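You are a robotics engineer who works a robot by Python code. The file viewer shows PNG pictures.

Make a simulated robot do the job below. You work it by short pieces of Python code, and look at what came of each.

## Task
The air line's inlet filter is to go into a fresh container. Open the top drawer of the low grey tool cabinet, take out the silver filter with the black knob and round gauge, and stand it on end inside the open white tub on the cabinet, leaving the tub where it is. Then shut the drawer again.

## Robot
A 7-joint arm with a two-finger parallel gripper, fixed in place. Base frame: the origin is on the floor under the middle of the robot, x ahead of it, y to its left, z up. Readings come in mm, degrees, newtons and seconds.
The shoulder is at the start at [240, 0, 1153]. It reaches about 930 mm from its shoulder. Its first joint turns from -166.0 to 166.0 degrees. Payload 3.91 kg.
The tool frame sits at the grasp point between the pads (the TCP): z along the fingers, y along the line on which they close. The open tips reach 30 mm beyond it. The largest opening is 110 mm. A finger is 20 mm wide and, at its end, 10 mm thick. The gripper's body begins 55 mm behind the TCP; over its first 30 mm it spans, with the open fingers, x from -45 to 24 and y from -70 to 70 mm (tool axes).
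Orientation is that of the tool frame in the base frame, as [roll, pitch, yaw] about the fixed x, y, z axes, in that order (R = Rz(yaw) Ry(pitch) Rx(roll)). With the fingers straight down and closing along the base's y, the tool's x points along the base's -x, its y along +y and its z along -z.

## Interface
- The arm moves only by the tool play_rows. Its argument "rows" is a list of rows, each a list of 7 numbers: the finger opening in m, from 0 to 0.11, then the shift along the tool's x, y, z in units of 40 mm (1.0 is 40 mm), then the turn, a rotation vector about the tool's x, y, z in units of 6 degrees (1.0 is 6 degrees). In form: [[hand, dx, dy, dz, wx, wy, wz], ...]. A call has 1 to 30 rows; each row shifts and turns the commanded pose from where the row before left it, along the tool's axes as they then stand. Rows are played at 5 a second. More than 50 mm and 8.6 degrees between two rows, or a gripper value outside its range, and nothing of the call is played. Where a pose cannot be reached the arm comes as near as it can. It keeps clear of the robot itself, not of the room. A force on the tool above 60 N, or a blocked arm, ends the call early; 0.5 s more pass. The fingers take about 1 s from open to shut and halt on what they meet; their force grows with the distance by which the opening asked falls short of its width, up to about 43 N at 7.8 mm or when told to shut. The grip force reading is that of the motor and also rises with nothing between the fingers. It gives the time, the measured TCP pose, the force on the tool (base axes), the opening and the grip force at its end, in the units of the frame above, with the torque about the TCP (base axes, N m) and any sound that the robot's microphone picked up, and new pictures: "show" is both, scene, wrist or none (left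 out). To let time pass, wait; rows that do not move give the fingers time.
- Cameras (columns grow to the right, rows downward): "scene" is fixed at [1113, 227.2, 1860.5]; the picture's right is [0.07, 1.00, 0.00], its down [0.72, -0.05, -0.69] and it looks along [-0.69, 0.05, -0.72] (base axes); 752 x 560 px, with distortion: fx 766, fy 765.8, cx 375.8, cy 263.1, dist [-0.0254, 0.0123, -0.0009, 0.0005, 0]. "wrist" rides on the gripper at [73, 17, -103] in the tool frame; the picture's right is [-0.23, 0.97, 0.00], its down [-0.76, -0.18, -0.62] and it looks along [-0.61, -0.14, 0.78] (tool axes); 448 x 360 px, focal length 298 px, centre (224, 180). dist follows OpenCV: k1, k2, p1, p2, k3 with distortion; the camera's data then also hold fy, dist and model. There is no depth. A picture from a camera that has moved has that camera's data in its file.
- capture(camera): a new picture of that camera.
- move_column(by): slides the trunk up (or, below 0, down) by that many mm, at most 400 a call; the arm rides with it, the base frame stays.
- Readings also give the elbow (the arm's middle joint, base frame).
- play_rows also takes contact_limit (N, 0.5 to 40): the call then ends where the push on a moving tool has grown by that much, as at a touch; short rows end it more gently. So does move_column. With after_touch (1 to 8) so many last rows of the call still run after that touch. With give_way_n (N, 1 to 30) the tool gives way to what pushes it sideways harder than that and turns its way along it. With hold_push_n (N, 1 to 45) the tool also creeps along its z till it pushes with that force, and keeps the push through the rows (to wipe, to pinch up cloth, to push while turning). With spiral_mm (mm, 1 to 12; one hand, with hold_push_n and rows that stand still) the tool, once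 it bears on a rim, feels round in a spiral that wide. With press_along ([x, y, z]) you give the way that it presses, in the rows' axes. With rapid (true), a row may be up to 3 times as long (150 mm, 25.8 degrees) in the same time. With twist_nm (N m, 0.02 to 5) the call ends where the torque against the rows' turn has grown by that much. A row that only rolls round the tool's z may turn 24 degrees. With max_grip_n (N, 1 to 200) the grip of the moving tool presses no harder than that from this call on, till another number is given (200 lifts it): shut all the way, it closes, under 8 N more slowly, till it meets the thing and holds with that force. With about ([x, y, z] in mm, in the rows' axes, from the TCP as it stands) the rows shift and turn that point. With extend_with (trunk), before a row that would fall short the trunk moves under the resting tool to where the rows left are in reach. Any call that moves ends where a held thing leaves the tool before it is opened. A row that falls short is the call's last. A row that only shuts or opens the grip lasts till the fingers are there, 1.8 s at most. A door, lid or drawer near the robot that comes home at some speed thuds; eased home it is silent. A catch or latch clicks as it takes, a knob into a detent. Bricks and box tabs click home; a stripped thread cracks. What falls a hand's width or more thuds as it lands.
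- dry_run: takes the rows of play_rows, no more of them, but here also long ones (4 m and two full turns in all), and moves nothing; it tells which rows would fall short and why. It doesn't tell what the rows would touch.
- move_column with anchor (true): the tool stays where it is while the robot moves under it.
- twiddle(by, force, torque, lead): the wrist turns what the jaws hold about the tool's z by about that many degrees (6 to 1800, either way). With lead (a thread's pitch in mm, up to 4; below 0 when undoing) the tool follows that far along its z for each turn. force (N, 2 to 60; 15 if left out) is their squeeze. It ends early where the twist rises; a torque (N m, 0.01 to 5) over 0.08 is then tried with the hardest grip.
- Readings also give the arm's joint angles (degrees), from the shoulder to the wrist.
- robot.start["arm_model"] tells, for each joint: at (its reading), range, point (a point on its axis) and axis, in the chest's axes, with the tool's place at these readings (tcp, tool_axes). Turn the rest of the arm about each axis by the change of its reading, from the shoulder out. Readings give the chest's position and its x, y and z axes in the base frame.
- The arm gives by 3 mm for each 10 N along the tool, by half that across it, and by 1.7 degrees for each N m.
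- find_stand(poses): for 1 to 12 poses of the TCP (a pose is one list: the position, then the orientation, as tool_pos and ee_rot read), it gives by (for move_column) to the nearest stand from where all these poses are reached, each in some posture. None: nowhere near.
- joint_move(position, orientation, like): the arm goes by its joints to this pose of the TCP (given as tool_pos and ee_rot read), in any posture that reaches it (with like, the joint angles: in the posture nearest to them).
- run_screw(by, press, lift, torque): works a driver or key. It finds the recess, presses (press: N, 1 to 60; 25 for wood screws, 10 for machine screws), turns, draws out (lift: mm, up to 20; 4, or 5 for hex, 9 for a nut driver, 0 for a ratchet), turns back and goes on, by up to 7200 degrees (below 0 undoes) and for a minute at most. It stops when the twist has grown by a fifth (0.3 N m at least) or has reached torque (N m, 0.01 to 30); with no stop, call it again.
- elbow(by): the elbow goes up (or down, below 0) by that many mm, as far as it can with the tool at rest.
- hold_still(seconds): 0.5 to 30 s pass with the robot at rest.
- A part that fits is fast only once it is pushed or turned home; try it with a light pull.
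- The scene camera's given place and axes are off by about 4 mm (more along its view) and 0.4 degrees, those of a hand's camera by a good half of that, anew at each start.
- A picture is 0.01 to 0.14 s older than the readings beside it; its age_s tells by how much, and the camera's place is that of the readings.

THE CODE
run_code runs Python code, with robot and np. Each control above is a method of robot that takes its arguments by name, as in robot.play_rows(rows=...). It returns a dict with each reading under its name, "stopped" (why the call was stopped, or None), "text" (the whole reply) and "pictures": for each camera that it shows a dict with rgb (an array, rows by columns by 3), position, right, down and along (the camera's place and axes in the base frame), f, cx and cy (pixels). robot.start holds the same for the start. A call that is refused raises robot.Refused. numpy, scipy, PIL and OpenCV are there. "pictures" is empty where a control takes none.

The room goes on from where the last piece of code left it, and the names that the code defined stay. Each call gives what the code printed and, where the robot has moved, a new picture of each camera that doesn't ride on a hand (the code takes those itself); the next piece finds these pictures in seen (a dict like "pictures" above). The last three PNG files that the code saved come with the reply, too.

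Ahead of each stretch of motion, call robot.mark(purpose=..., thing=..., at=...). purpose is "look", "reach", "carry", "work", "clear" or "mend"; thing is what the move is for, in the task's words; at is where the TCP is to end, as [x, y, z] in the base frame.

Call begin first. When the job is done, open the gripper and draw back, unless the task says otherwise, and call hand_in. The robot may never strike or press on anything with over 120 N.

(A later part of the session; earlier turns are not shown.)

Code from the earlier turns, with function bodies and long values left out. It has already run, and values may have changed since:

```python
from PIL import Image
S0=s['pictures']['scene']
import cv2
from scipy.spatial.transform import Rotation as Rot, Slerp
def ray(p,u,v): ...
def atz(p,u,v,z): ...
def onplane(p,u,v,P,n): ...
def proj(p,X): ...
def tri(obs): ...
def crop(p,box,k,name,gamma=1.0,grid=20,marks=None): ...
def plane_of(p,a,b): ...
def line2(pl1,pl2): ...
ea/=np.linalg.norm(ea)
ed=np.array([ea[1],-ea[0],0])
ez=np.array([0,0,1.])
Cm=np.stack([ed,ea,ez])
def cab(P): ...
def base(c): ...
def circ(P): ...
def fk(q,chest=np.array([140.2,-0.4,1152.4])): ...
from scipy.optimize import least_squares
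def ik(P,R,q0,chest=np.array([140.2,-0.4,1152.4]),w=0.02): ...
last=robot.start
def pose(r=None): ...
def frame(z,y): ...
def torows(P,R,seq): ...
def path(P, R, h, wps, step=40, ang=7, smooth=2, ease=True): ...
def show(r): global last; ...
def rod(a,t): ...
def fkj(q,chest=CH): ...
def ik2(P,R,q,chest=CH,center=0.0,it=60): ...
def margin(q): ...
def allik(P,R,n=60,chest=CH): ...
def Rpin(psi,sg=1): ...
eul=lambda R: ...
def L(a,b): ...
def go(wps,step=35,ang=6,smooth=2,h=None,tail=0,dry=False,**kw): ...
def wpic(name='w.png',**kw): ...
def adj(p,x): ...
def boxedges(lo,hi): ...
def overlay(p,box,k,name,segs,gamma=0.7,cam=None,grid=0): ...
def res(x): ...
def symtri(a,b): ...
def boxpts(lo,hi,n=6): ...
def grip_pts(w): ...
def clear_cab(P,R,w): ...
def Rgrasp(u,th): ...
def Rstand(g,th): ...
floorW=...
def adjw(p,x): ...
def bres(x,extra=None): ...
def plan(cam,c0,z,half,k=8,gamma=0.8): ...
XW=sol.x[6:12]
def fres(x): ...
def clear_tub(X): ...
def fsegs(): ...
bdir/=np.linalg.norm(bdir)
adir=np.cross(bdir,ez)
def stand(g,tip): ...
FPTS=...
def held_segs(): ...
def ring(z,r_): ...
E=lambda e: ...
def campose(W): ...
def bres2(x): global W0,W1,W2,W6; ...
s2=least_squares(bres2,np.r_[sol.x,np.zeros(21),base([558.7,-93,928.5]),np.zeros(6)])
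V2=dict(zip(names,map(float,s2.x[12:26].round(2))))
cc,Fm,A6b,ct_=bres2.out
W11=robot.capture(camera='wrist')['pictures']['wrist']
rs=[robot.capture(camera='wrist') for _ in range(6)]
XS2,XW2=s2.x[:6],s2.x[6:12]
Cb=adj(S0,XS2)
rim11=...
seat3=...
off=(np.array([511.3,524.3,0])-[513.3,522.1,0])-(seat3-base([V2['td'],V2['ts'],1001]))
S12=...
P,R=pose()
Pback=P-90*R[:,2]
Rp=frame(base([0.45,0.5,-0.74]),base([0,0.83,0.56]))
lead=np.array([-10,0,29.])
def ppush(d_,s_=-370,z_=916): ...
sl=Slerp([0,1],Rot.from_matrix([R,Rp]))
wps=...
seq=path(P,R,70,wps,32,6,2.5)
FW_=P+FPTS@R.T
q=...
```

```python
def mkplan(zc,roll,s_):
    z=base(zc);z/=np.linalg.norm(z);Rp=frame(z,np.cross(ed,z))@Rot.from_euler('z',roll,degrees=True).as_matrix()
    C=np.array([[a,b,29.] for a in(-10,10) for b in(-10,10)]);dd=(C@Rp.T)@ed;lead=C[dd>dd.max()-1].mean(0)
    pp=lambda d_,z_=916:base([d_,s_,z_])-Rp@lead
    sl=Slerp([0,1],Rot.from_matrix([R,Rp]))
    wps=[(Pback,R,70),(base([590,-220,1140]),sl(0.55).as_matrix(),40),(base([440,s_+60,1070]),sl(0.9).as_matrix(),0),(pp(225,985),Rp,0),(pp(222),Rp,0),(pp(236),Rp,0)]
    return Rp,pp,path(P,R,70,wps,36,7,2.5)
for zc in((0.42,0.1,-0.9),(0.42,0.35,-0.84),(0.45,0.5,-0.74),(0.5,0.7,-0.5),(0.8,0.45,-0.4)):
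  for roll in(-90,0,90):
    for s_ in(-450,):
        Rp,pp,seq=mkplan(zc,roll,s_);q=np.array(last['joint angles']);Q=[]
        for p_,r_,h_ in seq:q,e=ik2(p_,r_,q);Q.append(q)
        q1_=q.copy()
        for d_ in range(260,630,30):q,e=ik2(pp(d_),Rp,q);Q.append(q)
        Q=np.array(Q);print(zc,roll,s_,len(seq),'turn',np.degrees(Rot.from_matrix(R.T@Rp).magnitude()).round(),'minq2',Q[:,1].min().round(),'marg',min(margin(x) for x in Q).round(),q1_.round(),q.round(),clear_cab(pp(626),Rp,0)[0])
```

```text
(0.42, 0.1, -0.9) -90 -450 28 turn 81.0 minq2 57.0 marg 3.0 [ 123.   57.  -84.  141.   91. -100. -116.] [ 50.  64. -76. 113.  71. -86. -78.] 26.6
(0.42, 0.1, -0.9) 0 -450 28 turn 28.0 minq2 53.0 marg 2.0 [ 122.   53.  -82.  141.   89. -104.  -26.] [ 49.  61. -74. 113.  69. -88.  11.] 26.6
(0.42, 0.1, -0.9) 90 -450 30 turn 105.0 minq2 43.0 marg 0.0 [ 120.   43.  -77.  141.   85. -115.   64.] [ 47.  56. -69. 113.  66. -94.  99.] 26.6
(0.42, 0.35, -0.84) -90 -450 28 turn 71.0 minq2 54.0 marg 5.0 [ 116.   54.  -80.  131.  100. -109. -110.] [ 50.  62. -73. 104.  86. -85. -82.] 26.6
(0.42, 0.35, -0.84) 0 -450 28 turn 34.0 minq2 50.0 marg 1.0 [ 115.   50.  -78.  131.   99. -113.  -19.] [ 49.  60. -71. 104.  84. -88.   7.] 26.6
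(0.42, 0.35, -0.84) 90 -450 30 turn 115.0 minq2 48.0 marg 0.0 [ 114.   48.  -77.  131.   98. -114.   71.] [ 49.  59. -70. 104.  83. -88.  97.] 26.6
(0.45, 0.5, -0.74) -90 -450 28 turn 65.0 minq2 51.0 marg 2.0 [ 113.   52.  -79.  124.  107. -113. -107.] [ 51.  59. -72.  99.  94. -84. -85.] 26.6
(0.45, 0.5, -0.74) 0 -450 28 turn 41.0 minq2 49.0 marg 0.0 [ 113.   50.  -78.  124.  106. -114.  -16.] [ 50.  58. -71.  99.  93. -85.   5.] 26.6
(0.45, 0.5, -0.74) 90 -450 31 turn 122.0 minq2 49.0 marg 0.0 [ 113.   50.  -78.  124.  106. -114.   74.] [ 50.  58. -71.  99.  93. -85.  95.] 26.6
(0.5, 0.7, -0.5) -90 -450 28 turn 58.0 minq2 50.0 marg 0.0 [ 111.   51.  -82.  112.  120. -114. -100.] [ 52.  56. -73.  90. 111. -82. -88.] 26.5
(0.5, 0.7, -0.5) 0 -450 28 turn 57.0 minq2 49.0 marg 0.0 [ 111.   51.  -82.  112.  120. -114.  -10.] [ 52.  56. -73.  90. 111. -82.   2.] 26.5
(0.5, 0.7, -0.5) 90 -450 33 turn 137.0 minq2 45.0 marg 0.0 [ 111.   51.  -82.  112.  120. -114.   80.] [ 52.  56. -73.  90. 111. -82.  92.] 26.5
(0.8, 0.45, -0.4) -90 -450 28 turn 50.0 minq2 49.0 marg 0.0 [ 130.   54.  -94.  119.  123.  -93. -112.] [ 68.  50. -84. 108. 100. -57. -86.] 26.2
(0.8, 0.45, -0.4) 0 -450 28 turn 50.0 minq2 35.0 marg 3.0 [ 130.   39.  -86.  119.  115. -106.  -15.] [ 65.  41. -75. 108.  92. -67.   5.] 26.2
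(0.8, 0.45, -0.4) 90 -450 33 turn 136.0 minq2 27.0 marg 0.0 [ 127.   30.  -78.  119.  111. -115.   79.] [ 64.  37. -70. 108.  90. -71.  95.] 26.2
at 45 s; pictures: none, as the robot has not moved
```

```python
Rp,pp,_=mkplan((0.42,0.45,-0.79),0,-420)
Pb2=P-105*R[:,2]+base([-15,-25,0])
seqb=path(P,R,70,[(P-75*R[:,2],R,70),(Pb2,R,60)],24,6,2)
q=np.array(last['joint angles'])
for p_,r_,h_ in seqb:
    q,e=ik2(p_,r_,q);G=p_+grip_pts(h_)@r_.T;print(np.linalg.norm(G[:,None]-FW_[None],axis=2).min().round(),clear_tub(G))
qb=q.copy();Pabove=pp(228,1020)
qa,e=ik2(Pabove,Rp,[100,98,-103,130,115,-70,-5]);print(qb,qa,e)
for t in np.linspace(0,1,11):
    p,r_,pts=fk(qb+(qa-qb)*t);uu=(Pabove-Pb2)/np.linalg.norm(Pabove-Pb2);G=p+grip_pts(60)@r_.T
    print(round(t,1),'cab',cab(p).round(),'el',cab(pts[3]).round(),'off',np.linalg.norm(np.cross(p-Pb2,uu)).round(),'filter',np.linalg.norm(G[:,None]-FW_[None],axis=2).min().round(),clear_tub(G))
q=qa
for p_ in [pp(222,960),pp(222)]+[pp(d_) for d_ in range(260,640,60)]:
    q,e=ik2(p_,Rp,q);print(q.round(),fk(q)[2][3].round())
print(robot.dry_run(rows=torows(P,R,seqb))['text'])
print(robot.find_stand(poses=[[*map(float,p_),*eul(Rp)] for p_ in(Pabove,pp(222),pp(630))])['text'])
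```

```text
7.0 15.9
7.0 21.1
8.0 30.8
10.0 42.9
17.0 54.1
34.0 65.0
47.0 73.4
52.0 76.9
[  6.386 105.325 -67.427 131.886  67.504 -80.977  75.298] [119.097  97.491 -84.81  131.753 136.557 -82.539 -28.581] 0.027524594804886796
0.0 cab [ 629.  -37. 1183.] el [ 408. -420. 1261.] off 0.0 filter 52.0 76.8
0.1 cab [ 631. -127. 1151.] el [ 356. -463. 1255.] off 69.0 filter 72.0 72.1
0.2 cab [ 613. -211. 1122.] el [ 296. -495. 1249.] off 120.0 filter 159.0 138.4
0.3 cab [ 578. -285. 1096.] el [ 230. -515. 1244.] off 151.0 filter 232.0 221.1
0.4 cab [ 530. -346. 1075.] el [ 162. -522. 1238.] off 163.0 filter 305.0 291.1
0.5 cab [ 475. -392. 1058.] el [  93. -515. 1232.] off 159.0 filter 374.0 358.4
0.6 cab [ 416. -423. 1045.] el [  27. -495. 1226.] off 140.0 filter 436.0 420.7
0.7 cab [ 357. -440. 1037.] el [ -34. -462. 1220.] off 112.0 filter 491.0 476.9
0.8 cab [ 301. -445. 1034.] el [ -88. -418. 1214.] off 77.0 filter 533.0 518.5
0.9 cab [ 251. -441. 1035.] el [-132. -363. 1208.] off 39.0 filter 563.0 550.7
1.0 cab [ 207. -431. 1039.] el [-165. -301. 1203.] off 0.0 filter 588.0 576.5
[119.  94. -94. 132. 128. -79. -31.] [  95. -331. 1174.]
[ 119.   91. -100.  131.  122.  -77.  -33.] [  98. -333. 1153.]
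[ 113.   91. -100.  132.  121.  -73.  -28.] [ 131. -345. 1150.]
[ 103.   90. -100.  132.  120.  -68.  -19.] [ 192. -359. 1147.]
[ 93.  90. -99. 129. 118. -64. -12.] [ 257. -362. 1145.]
[ 82.  90. -99. 126. 117. -60.  -6.] [ 323. -353. 1144.]
[ 72.  89. -98. 120. 116. -58.  -1.] [ 384. -332. 1143.]
[ 62.  89. -98. 113. 115. -56.   2.] [ 438. -303. 1142.]
[ 53.  89. -97. 105. 115. -56.   3.] [ 486. -266. 1139.]
every row is in reach
by: -100.0
at 45 s; pictures: scene
```

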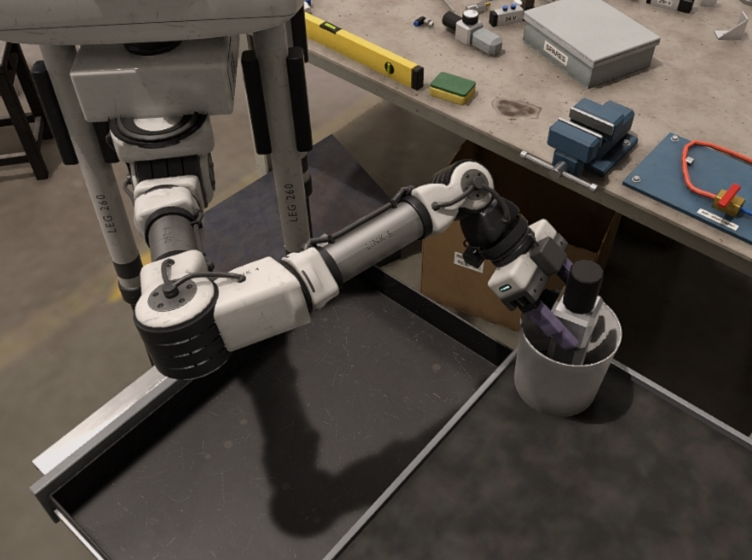

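```python
for zc in((0.35,0.45,-0.82),(0.35,0.6,-0.72),(0.35,0.7,-0.62)):
  for s_ in(-380,-420,-470):
    Rp,pp,_=mkplan(zc,0,s_);out=[]
    for q2 in(95,110):
        q,e=ik2(pp(225),Rp,[100,q2,-100-(q2-90),125,130,-70,-25]);out.append(q.round())
    print(zc,s_,out,clear_cab(pp(626),Rp,0)[0],robot.find_stand(poses=[[*map(float,p_),*eul(Rp)] for p_ in(pp(228,1005),pp(222),pp(630))])['text'])
```

```text
(0.35, 0.45, -0.82) -380 [array([ 118.,  101., -103.,  139.,  124.,  -69.,  -32.]), array([ 115.,  110., -108.,  139.,  130.,  -61.,  -39.])] 26.6 by: -100.0
(0.35, 0.45, -0.82) -420 [array([ 114.,   99., -103.,  132.,  125.,  -72.,  -34.]), array([ 112.,  109., -108.,  132.,  132.,  -64.,  -41.])] 26.6 by: 0.0
(0.35, 0.45, -0.82) -470 [array([ 110.,   98., -102.,  123.,  126.,  -75.,  -37.]), array([ 107.,  107., -108.,  123.,  133.,  -68.,  -43.])] 26.6 by: 0.0
(0.35, 0.6, -0.72) -380 [array([ 114.,   97., -106.,  132.,  130.,  -76.,  -33.]), array([ 111.,  107., -111.,  132.,  137.,  -69.,  -40.])] 26.7 by: -100.0
(0.35, 0.6, -0.72) -420 [array([ 110.,   97., -105.,  125.,  132.,  -79.,  -35.]), array([ 108.,  105., -111.,  125.,  138.,  -72.,  -41.])] 26.7 by: 0.0
(0.35, 0.6, -0.72) -470 [array([ 105.,   96., -105.,  115.,  133.,  -83.,  -37.]), array([ 103.,  104., -110.,  115.,  139.,  -77.,  -44.])] 26.7 by: 0.0
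(0.35, 0.7, -0.62) -380 [array([ 111.,   95., -108.,  127.,  135.,  -81.,  -33.]), array([ 108.,  104., -114.,  127.,  141.,  -75.,  -40.])] 25.4 by: 0.0
(0.35, 0.7, -0.62) -420 [array([ 107.,   94., -108.,  120.,  137.,  -84.,  -35.]), array([ 104.,  103., -113.,  120.,  143.,  -78.,  -42.])] 25.4 by: 0.0
(0.35, 0.7, -0.62) -470 [array([ 102.,   94., -107.,  110.,  138.,  -88.,  -37.]), array([ 100.,  101., -113.,  110.,  144.,  -83.,  -44.])] 25.4 by: 0.0
at 45 s; pictures: scene
```

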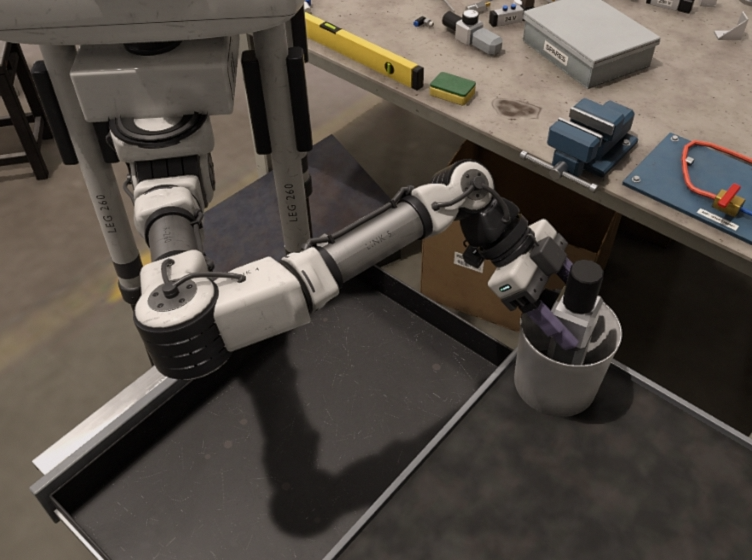

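```python
Rp,pp,_=mkplan((0.35,0.6,-0.72),0,-445)
P,R=pose();sl=Slerp([0,1],Rot.from_matrix([R,Rp]))
Pb2=base([605,-200,1140]);Rb2=sl(0.25).as_matrix()
seqb=path(P,R,70,[(P-92*R[:,2],R,70),(base([628,-70,1172]),sl(0.06).as_matrix(),66),(Pb2,Rb2,0)],27,6,2)
q=np.array(last['joint angles']);mn=[]
for p_,r_,h_ in seqb:
    q,e=ik2(p_,r_,q);G=p_+grip_pts(h_)@r_.T;mn.append((np.linalg.norm(G[:,None]-FW_[None],axis=2).min().round(),clear_tub(G)))
print(np.array(mn).T,q.round())
rows=torows(P,R,seqb);t_=robot.dry_run(rows=rows)['text'];print(t_)
if t_.startswith('every') and np.min(mn)>=6.5:
    robot.mark(purpose='clear',thing='silver filter',at=[float(x) for x in Pb2])
    r=robot.play_rows(rows=rows);show(r)
    qb=np.array(last['joint angles']);Pabove=pp(232,1005)
    qa,e=ik2(Pabove,Rp,[105,105,-97,122,145,-80,-40]);print(qa,e)
    for t in np.linspace(0,1,6):
        p,r_,pts=fk(qb+(qa-qb)*t);uu=(Pabove-Pb2)/np.linalg.norm(Pabove-Pb2)
        print(round(t,1),'cab',cab(p).round(),'el',cab(pts[3]).round(),'off',np.linalg.norm(np.cross(p-Pb2,uu)).round(),clear_cab(p,r_,0))
```

```text
[[  7.    7.    7.   17.   29.   41.   49.   61.   83.  110.  140.  162.
  170. ]
 [ 16.4  23.7  37.3  52.   61.6  65.5  70.5  77.9  90.6 107.9 129.6 147.5
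  154.3]] [ 35.  88. -64. 136.  81. -72.  52.]
every row is in reach
{'stopped': None, 'time': 48.2, 'tool_pos': [570.3, 291.1, 1140.1], 'ee_rot': [166.1, 43.8, -133.7], 'contact_force': [0.5, -0.1, -1.1], 'wrist_torque': [-0.03, -0.02, 0.0], 'width': 0.0, 'grip_force': 33.8, 'joint angles': [34.4, 87.9, -64.3, 135.2, 80.3, -72.4, 51.0], 'elbow': [553.5, -178.5, 1153.5], 'chest position': [140.2, -0.2, 1151.3]}
cab pos [ 608.343 -199.749 1140.1  ] cab force [ 0.281 -0.425 -1.1  ]
["joints allow a turn about the tool's z of: [120.0, -220.0]"]
[108.666 108.06  -97.442 121.476 146.255 -82.304 -37.116] 0.005209930850369088
0.0 cab [ 608. -200. 1140.] el [ 265. -519. 1155.] off 2.0 (np.float64(144.7), array([ 10., -10.,  30.]), 'minz', np.float64(1111.0))
0.2 cab [ 562. -301. 1086.] el [ 174. -532. 1176.] off 68.0 (np.float64(116.2), array([-10., -10.,  30.]), 'minz', np.float64(1054.0))
0.4 cab [ 486. -381. 1048.] el [  83. -519. 1197.] off 95.0 (np.float64(156.7), array([-10., -10.,  30.]), 'minz', np.float64(1015.0))
0.6 cab [ 394. -433. 1025.] el [  -1. -483. 1218.] off 86.0 (np.float64(245.2), array([-10., -10.,  30.]), 'minz', np.float64(992.0))
0.8 cab [ 300. -457. 1018.] el [ -72. -427. 1239.] off 51.0 (np.float64(334.4), array([-45., -18., -60.]), 'minz', np.float64(986.0))
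1.0 cab [ 212. -460. 1023.] el [-124. -354. 1260.] off 0.0 (np.float64(421.6), array([-10., -10.,  30.]), 'minz', np.float64(993.0))
at 48 s; pictures: scene
```

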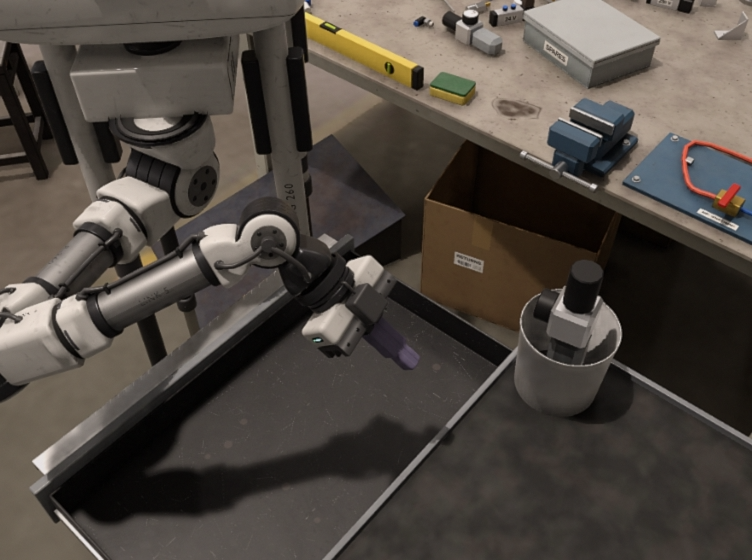

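```python
S13=seen['scene']
robot.mark(purpose='reach',thing='top drawer pull rail',at=[float(x) for x in pp(240)])
Pabove=pp(228,985);qa,e=ik2(Pabove,Rp,qa)
r=robot.joint_move(position=[float(x) for x in Pabove],orientation=eul(Rp),like=[float(x) for x in qa]);show(r)
W14=wpic()
go([(pp(228),Rp,0),(pp(240),Rp,0),(pp(630),Rp,0)],dry=True,h=0)
```

```text
{'stopped': None, 'time': 51.3, 'tool_pos': [475.1, -176.5, 1003.1], 'ee_rot': [138.5, 15.7, -148.1], 'contact_force': [-0.6, -0.1, -0.1], 'wrist_torque': [0.0, -0.02, -0.02], 'width': 0.0, 'grip_force': 33.7, 'joint angles': [109.2, 102.1, -96.8, 121.4, 140.9, -84.2, -34.3], 'elbow': [157.9, -343.7, 1225.2], 'chest position': [140.2, -0.2, 1151.1]}
cab pos [ 209.381 -461.554 1003.1  ] cab force [-0.494  0.355 -0.1  ]
[]
16 every row is in reach
at 51 s; pictures: scene, w.png
```

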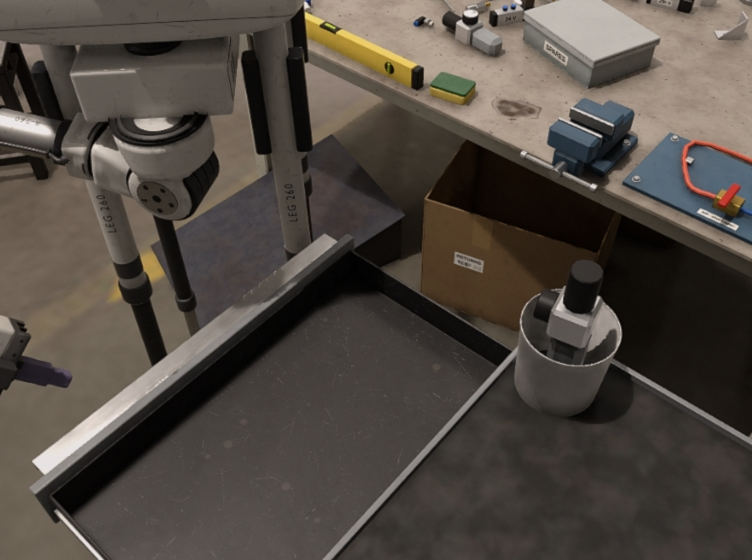

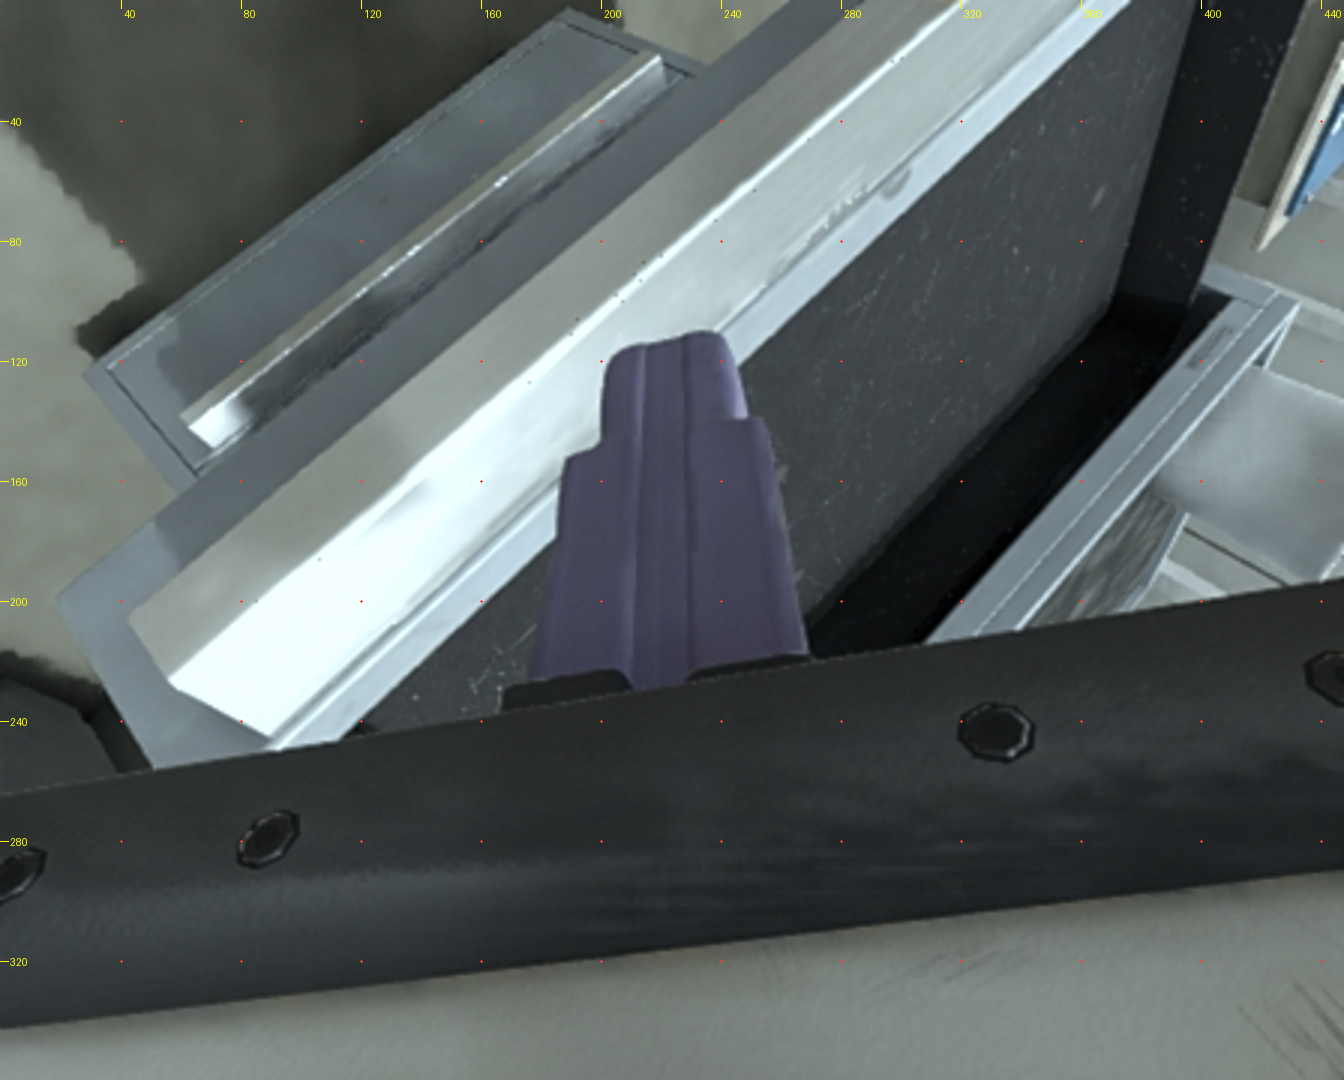

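```python
A=adjw(W14,XW2);print('rail edge',cab(atz(A,56,227,927)),cab(atz(A,316,0,927)))
P,R=pose()
seq=path(P,R,0,[(pp(230),Rp,0)],20,6,1.4)[:-1]
ds=[233,240,246,252,260,273,291,313,337,361,385,409,433,457,481,504,526,546,563,577,588,596,602,606]
seq+=[(pp(d_)-ea*2*(d_-233)/377,Rp,0) for d_ in ds];print(len(seq))
robot.mark(purpose='work',thing='top drawer',at=[float(x) for x in pp(626)])
r=robot.play_rows(rows=torows(P,R,seq));show(r)
W15=wpic();A=adjw(W15,XW2)
```

```text
rail edge [ 249.082 -543.118  927.   ] [ 249.623 -291.735  927.   ]
28
{'stopped': None, 'time': 57.3, 'tool_pos': [739.4, 90.7, 934.1], 'ee_rot': [138.1, 15.2, -148.1], 'contact_force': [-4.2, -2.3, 1.0], 'wrist_torque': [-0.02, 0.1, 0.1], 'width': 0.0, 'grip_force': 32.9, 'joint angles': [51.2, 90.4, -101.1, 93.7, 133.5, -63.5, -10.1], 'elbow': [491.9, -260.2, 1150.4], 'chest position': [139.8, 0.3, 1155.7]}
cab pos [ 585.214 -460.938  934.1  ] cab force [-4.591  1.361  1.   ]
["joints allow a turn about the tool's z of: [200.0, -170.0]"]
at 57 s; pictures: scene, w.png
```

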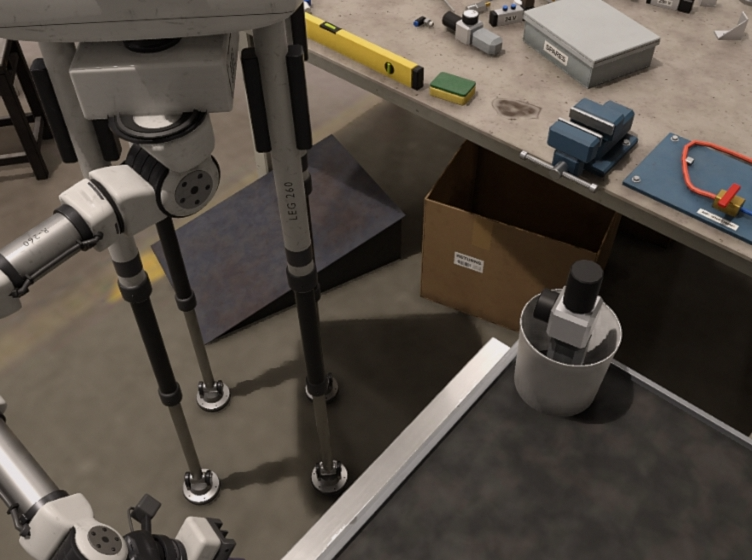

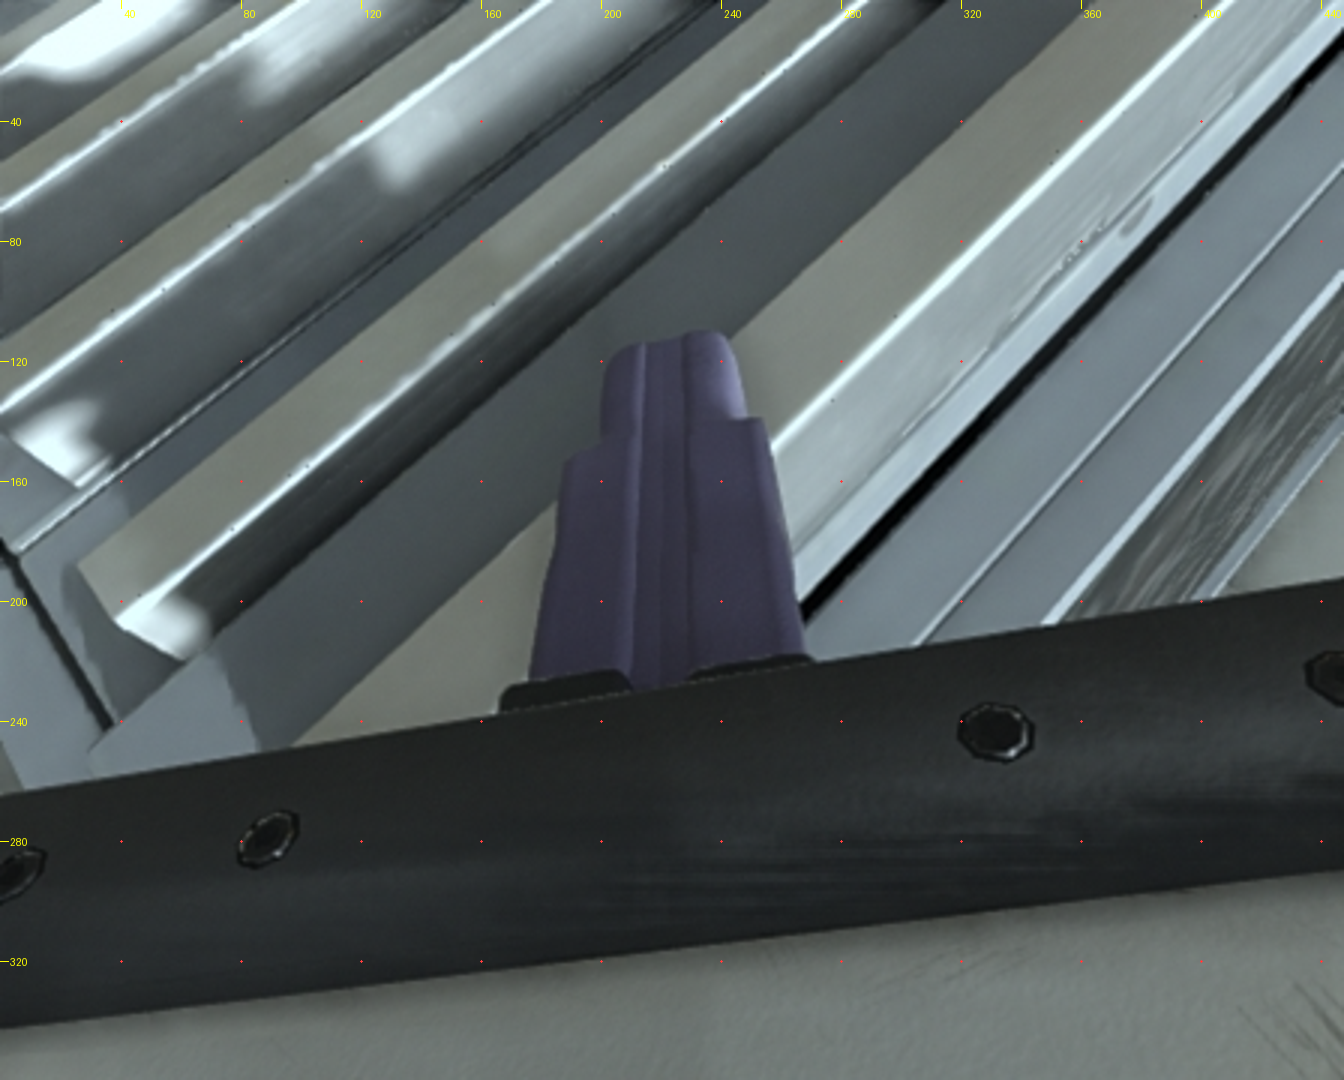

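```python
P,R=pose()
r=robot.play_rows(rows=torows(P,R,[(P+ed*2.5*k,R,0) for k in range(1,13)]),contact_limit=14);show(r)
W16=wpic();S16=robot.capture(camera='scene')['pictures']['scene']
def edge(S):
    g=S['rgb'].astype(float).mean(2);out=[]
    for v in (360,380,400,430):
        u0=int(503-(v-343)*0.92)-22;row=g[v,u0:u0+34];th_=(row[:4].mean()+row.max())/2;i=np.argmax(row>th_);out.append(u0+i-1+(th_-row[i-1])/(row[i]-row[i-1]))
    return np.array(out)
print(edge(S0),edge(S16))
```

```text
{'stopped': "stopped in row 12: the force on the tool changed by as much as was asked; the commanded pose now lies on the row's line, as far along as the tool got", 'time': 60.1, 'tool_pos': [753.0, 104.6, 933.3], 'ee_rot': [138.2, 15.3, -148.2], 'contact_force': [-1.2, -3.0, 0.8], 'wrist_torque': [-0.06, 0.01, 0.03], 'width': 0.0, 'grip_force': 33.2, 'joint angles': [48.1, 90.6, -101.2, 90.6, 134.2, -63.4, -10.2], 'elbow': [506.1, -243.7, 1150.5], 'chest position': [140.7, 0.0, 1152.9]}
cab pos [ 604.66 -460.8   933.3 ] cab force [-2.975 -1.261  0.8  ]
["joints allow a turn about the tool's z of: [200.0, -170.0]", 'heard: click', "stopped in row 12: the force on the tool changed by as much as was asked; the commanded pose now lies on the row's line, as far along as the tool got"]
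[486.95  468.302 450.024 421.92 ] [486.932 468.285 449.986 421.943]
at 60 s; pictures: scene, w.png
```

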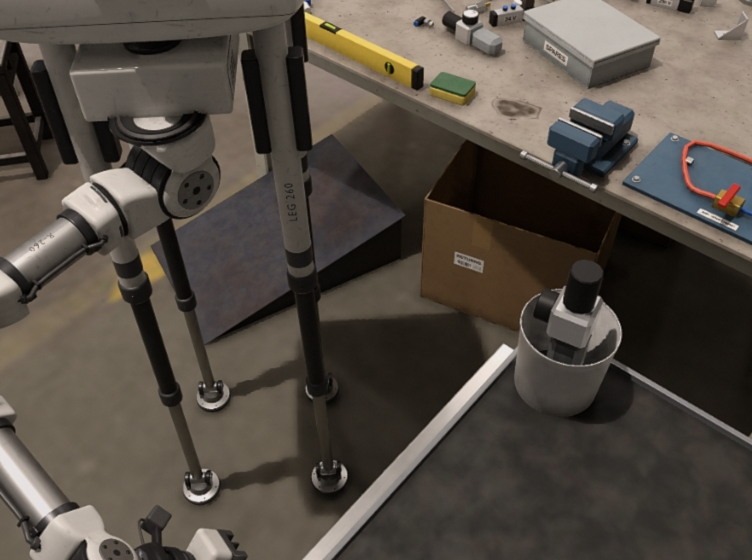

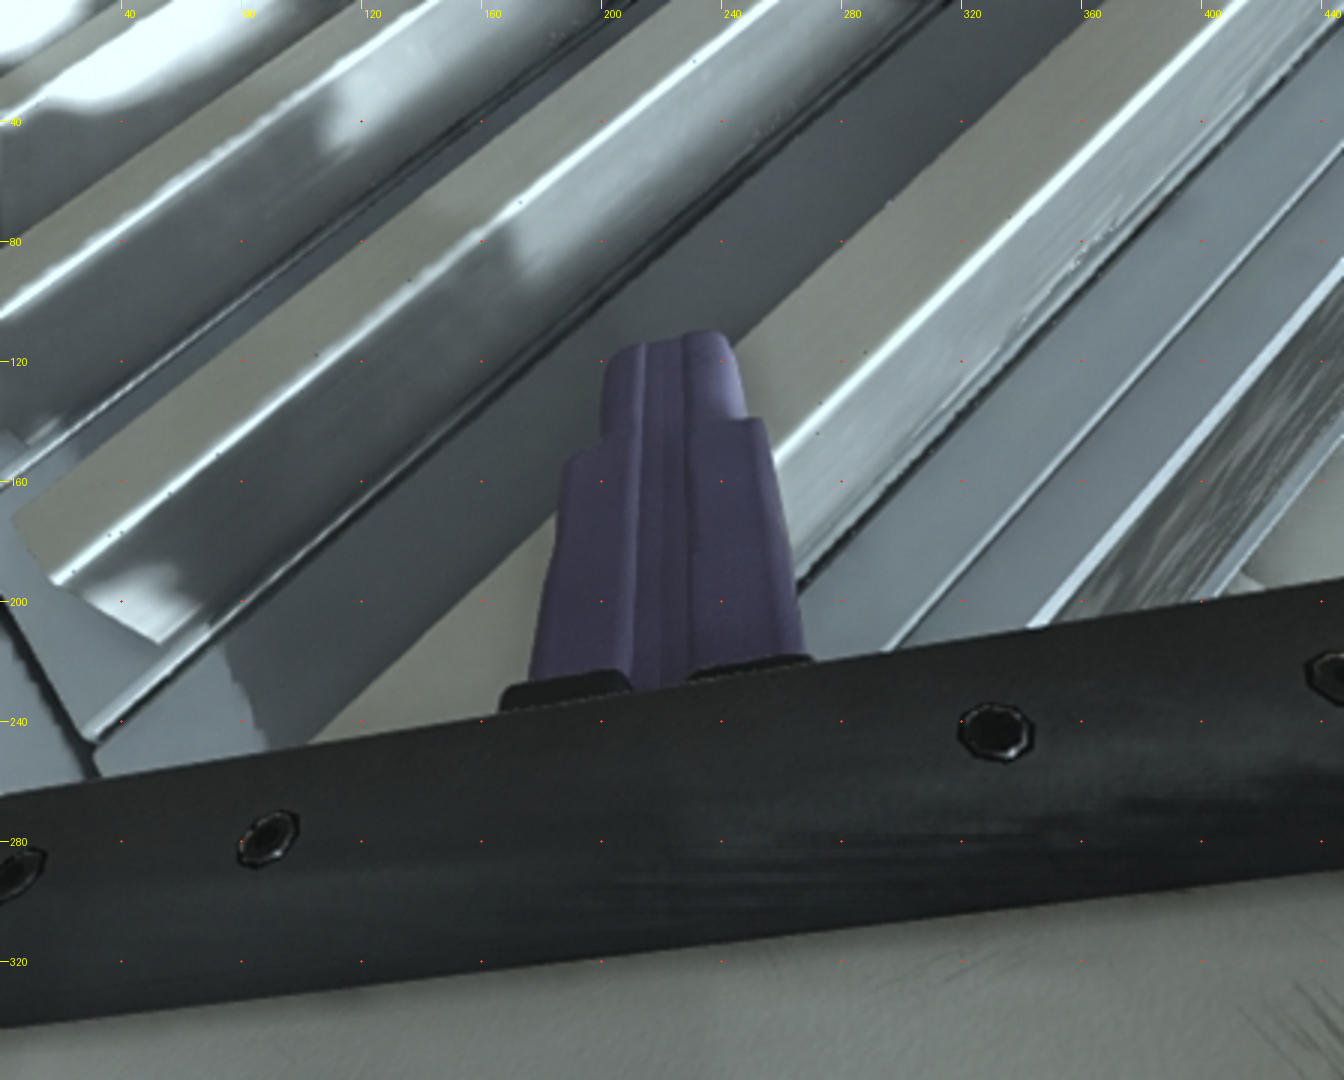

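```python
P,R=pose();Pe=P-130*ed+70*ez
robot.mark(purpose='clear',thing='top drawer',at=[float(x) for x in Pe])
go([(P-40*ed+12*ez,R,15),(Pe,R,110)],step=22,smooth=2,h=0)
S17=robot.capture(camera='scene')['pictures']['scene'];print(edge(S17)-edge(S0))
Image.fromarray(np.hstack([S['rgb'][240:440,480:650] for S in(S0,S12,S17)])).resize((1530,600),Image.BICUBIC).save('a.png')
Image.fromarray(np.clip(np.abs(S17['rgb'].astype(int)-S0['rgb'])*3,0,255).astype(np.uint8)).save('b.png')
W17=wpic()
```

```text
{'stopped': None, 'time': 62.3, 'tool_pos': [661.7, 12.0, 1000.7], 'ee_rot': [138.2, 15.6, -148.3], 'contact_force': [-0.4, 0.0, -0.1], 'wrist_torque': [-0.01, -0.01, 0.0], 'width': 109.8, 'grip_force': 0.0, 'joint angles': [69.5, 96.8, -95.7, 109.2, 137.7, -67.9, -10.3], 'elbow': [395.1, -321.2, 1191.0], 'chest position': [140.6, 0.5, 1153.5]}
cab pos [ 474.62  -461.223 1000.7  ] cab force [-0.282  0.284 -0.1  ]
["joints allow a turn about the tool's z of: [200.0, -180.0]"]
[ 0.001 -0.034  0.024  0.026]
at 62 s; pictures: scene, a.png, b.png, w.png
```

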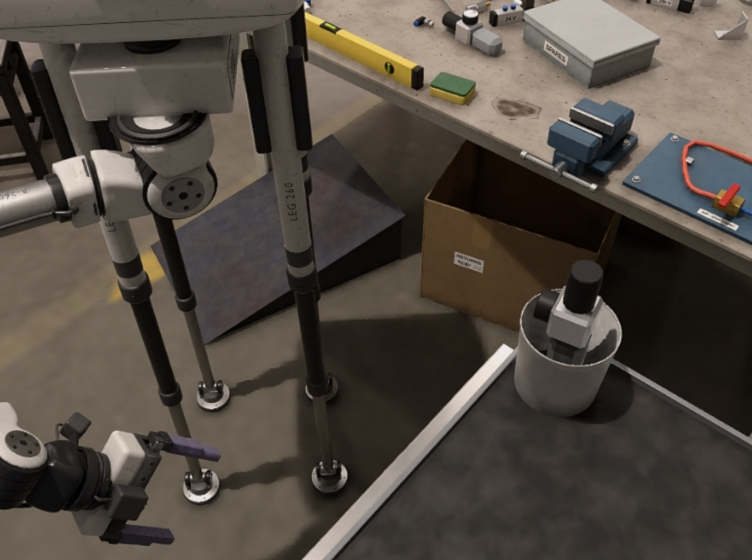

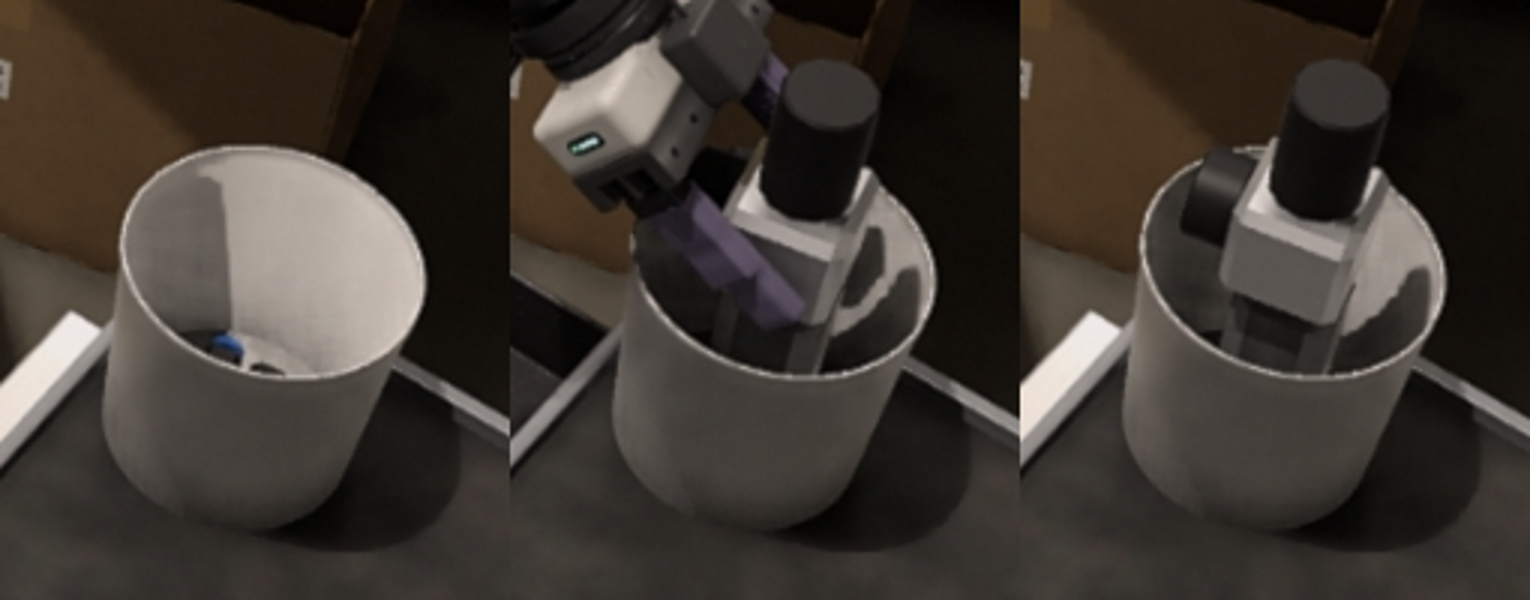

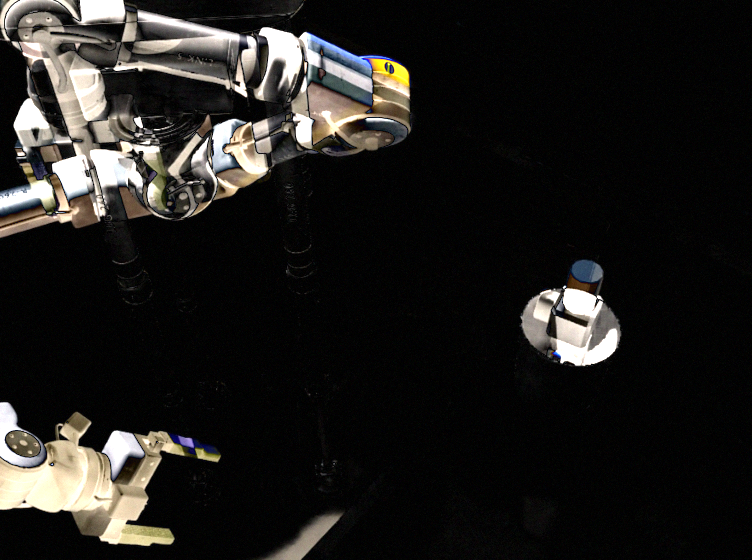

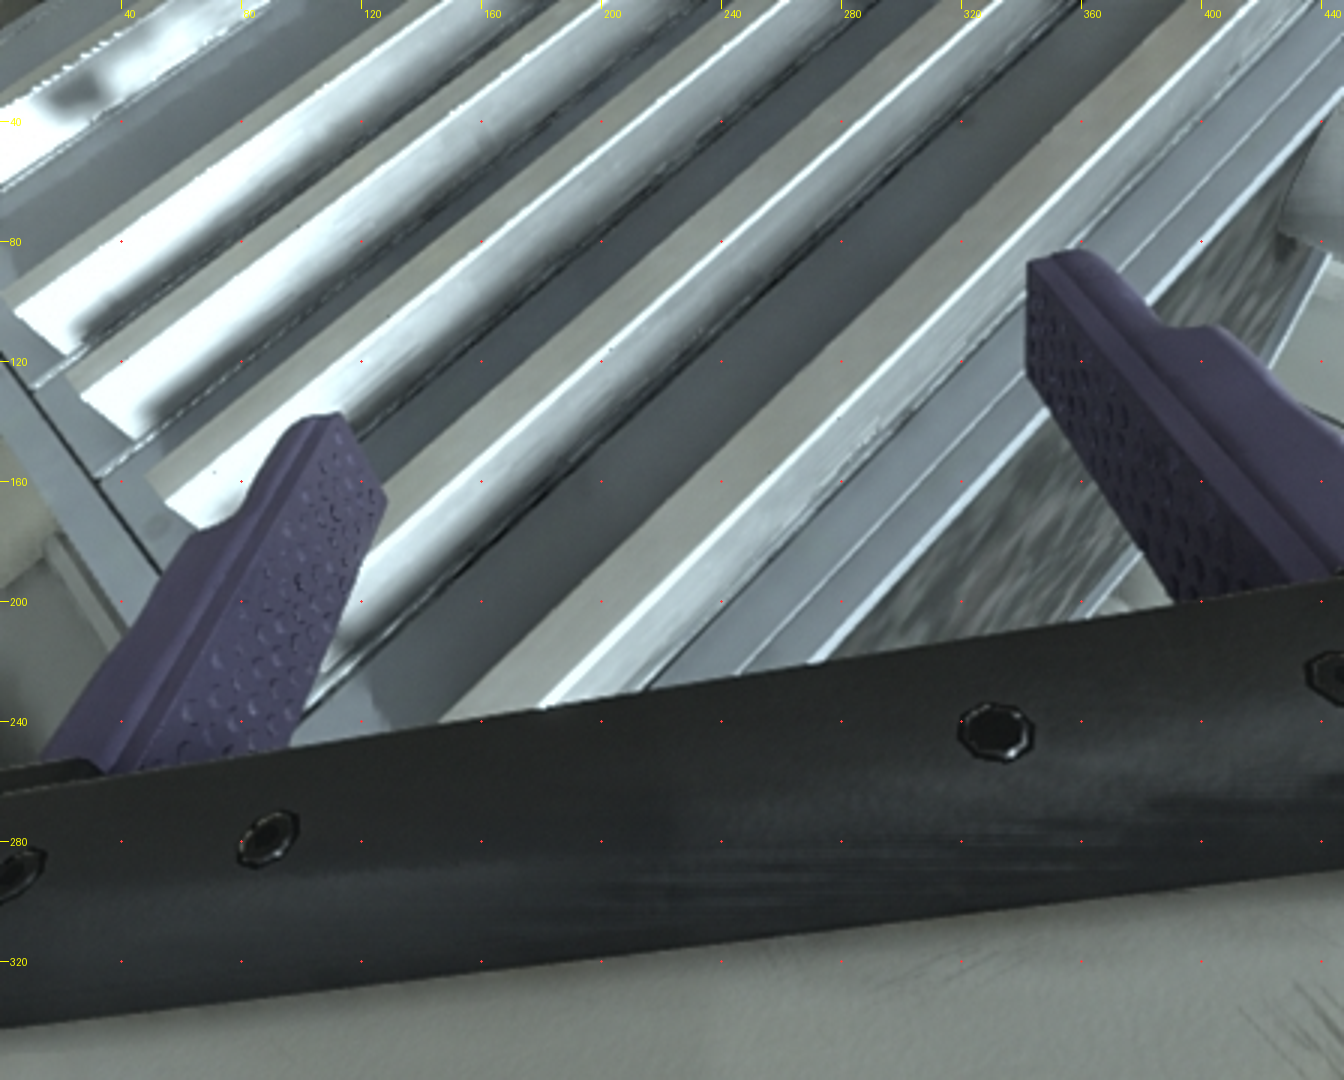

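Request:
hand_in()

```text
Handed in.
```

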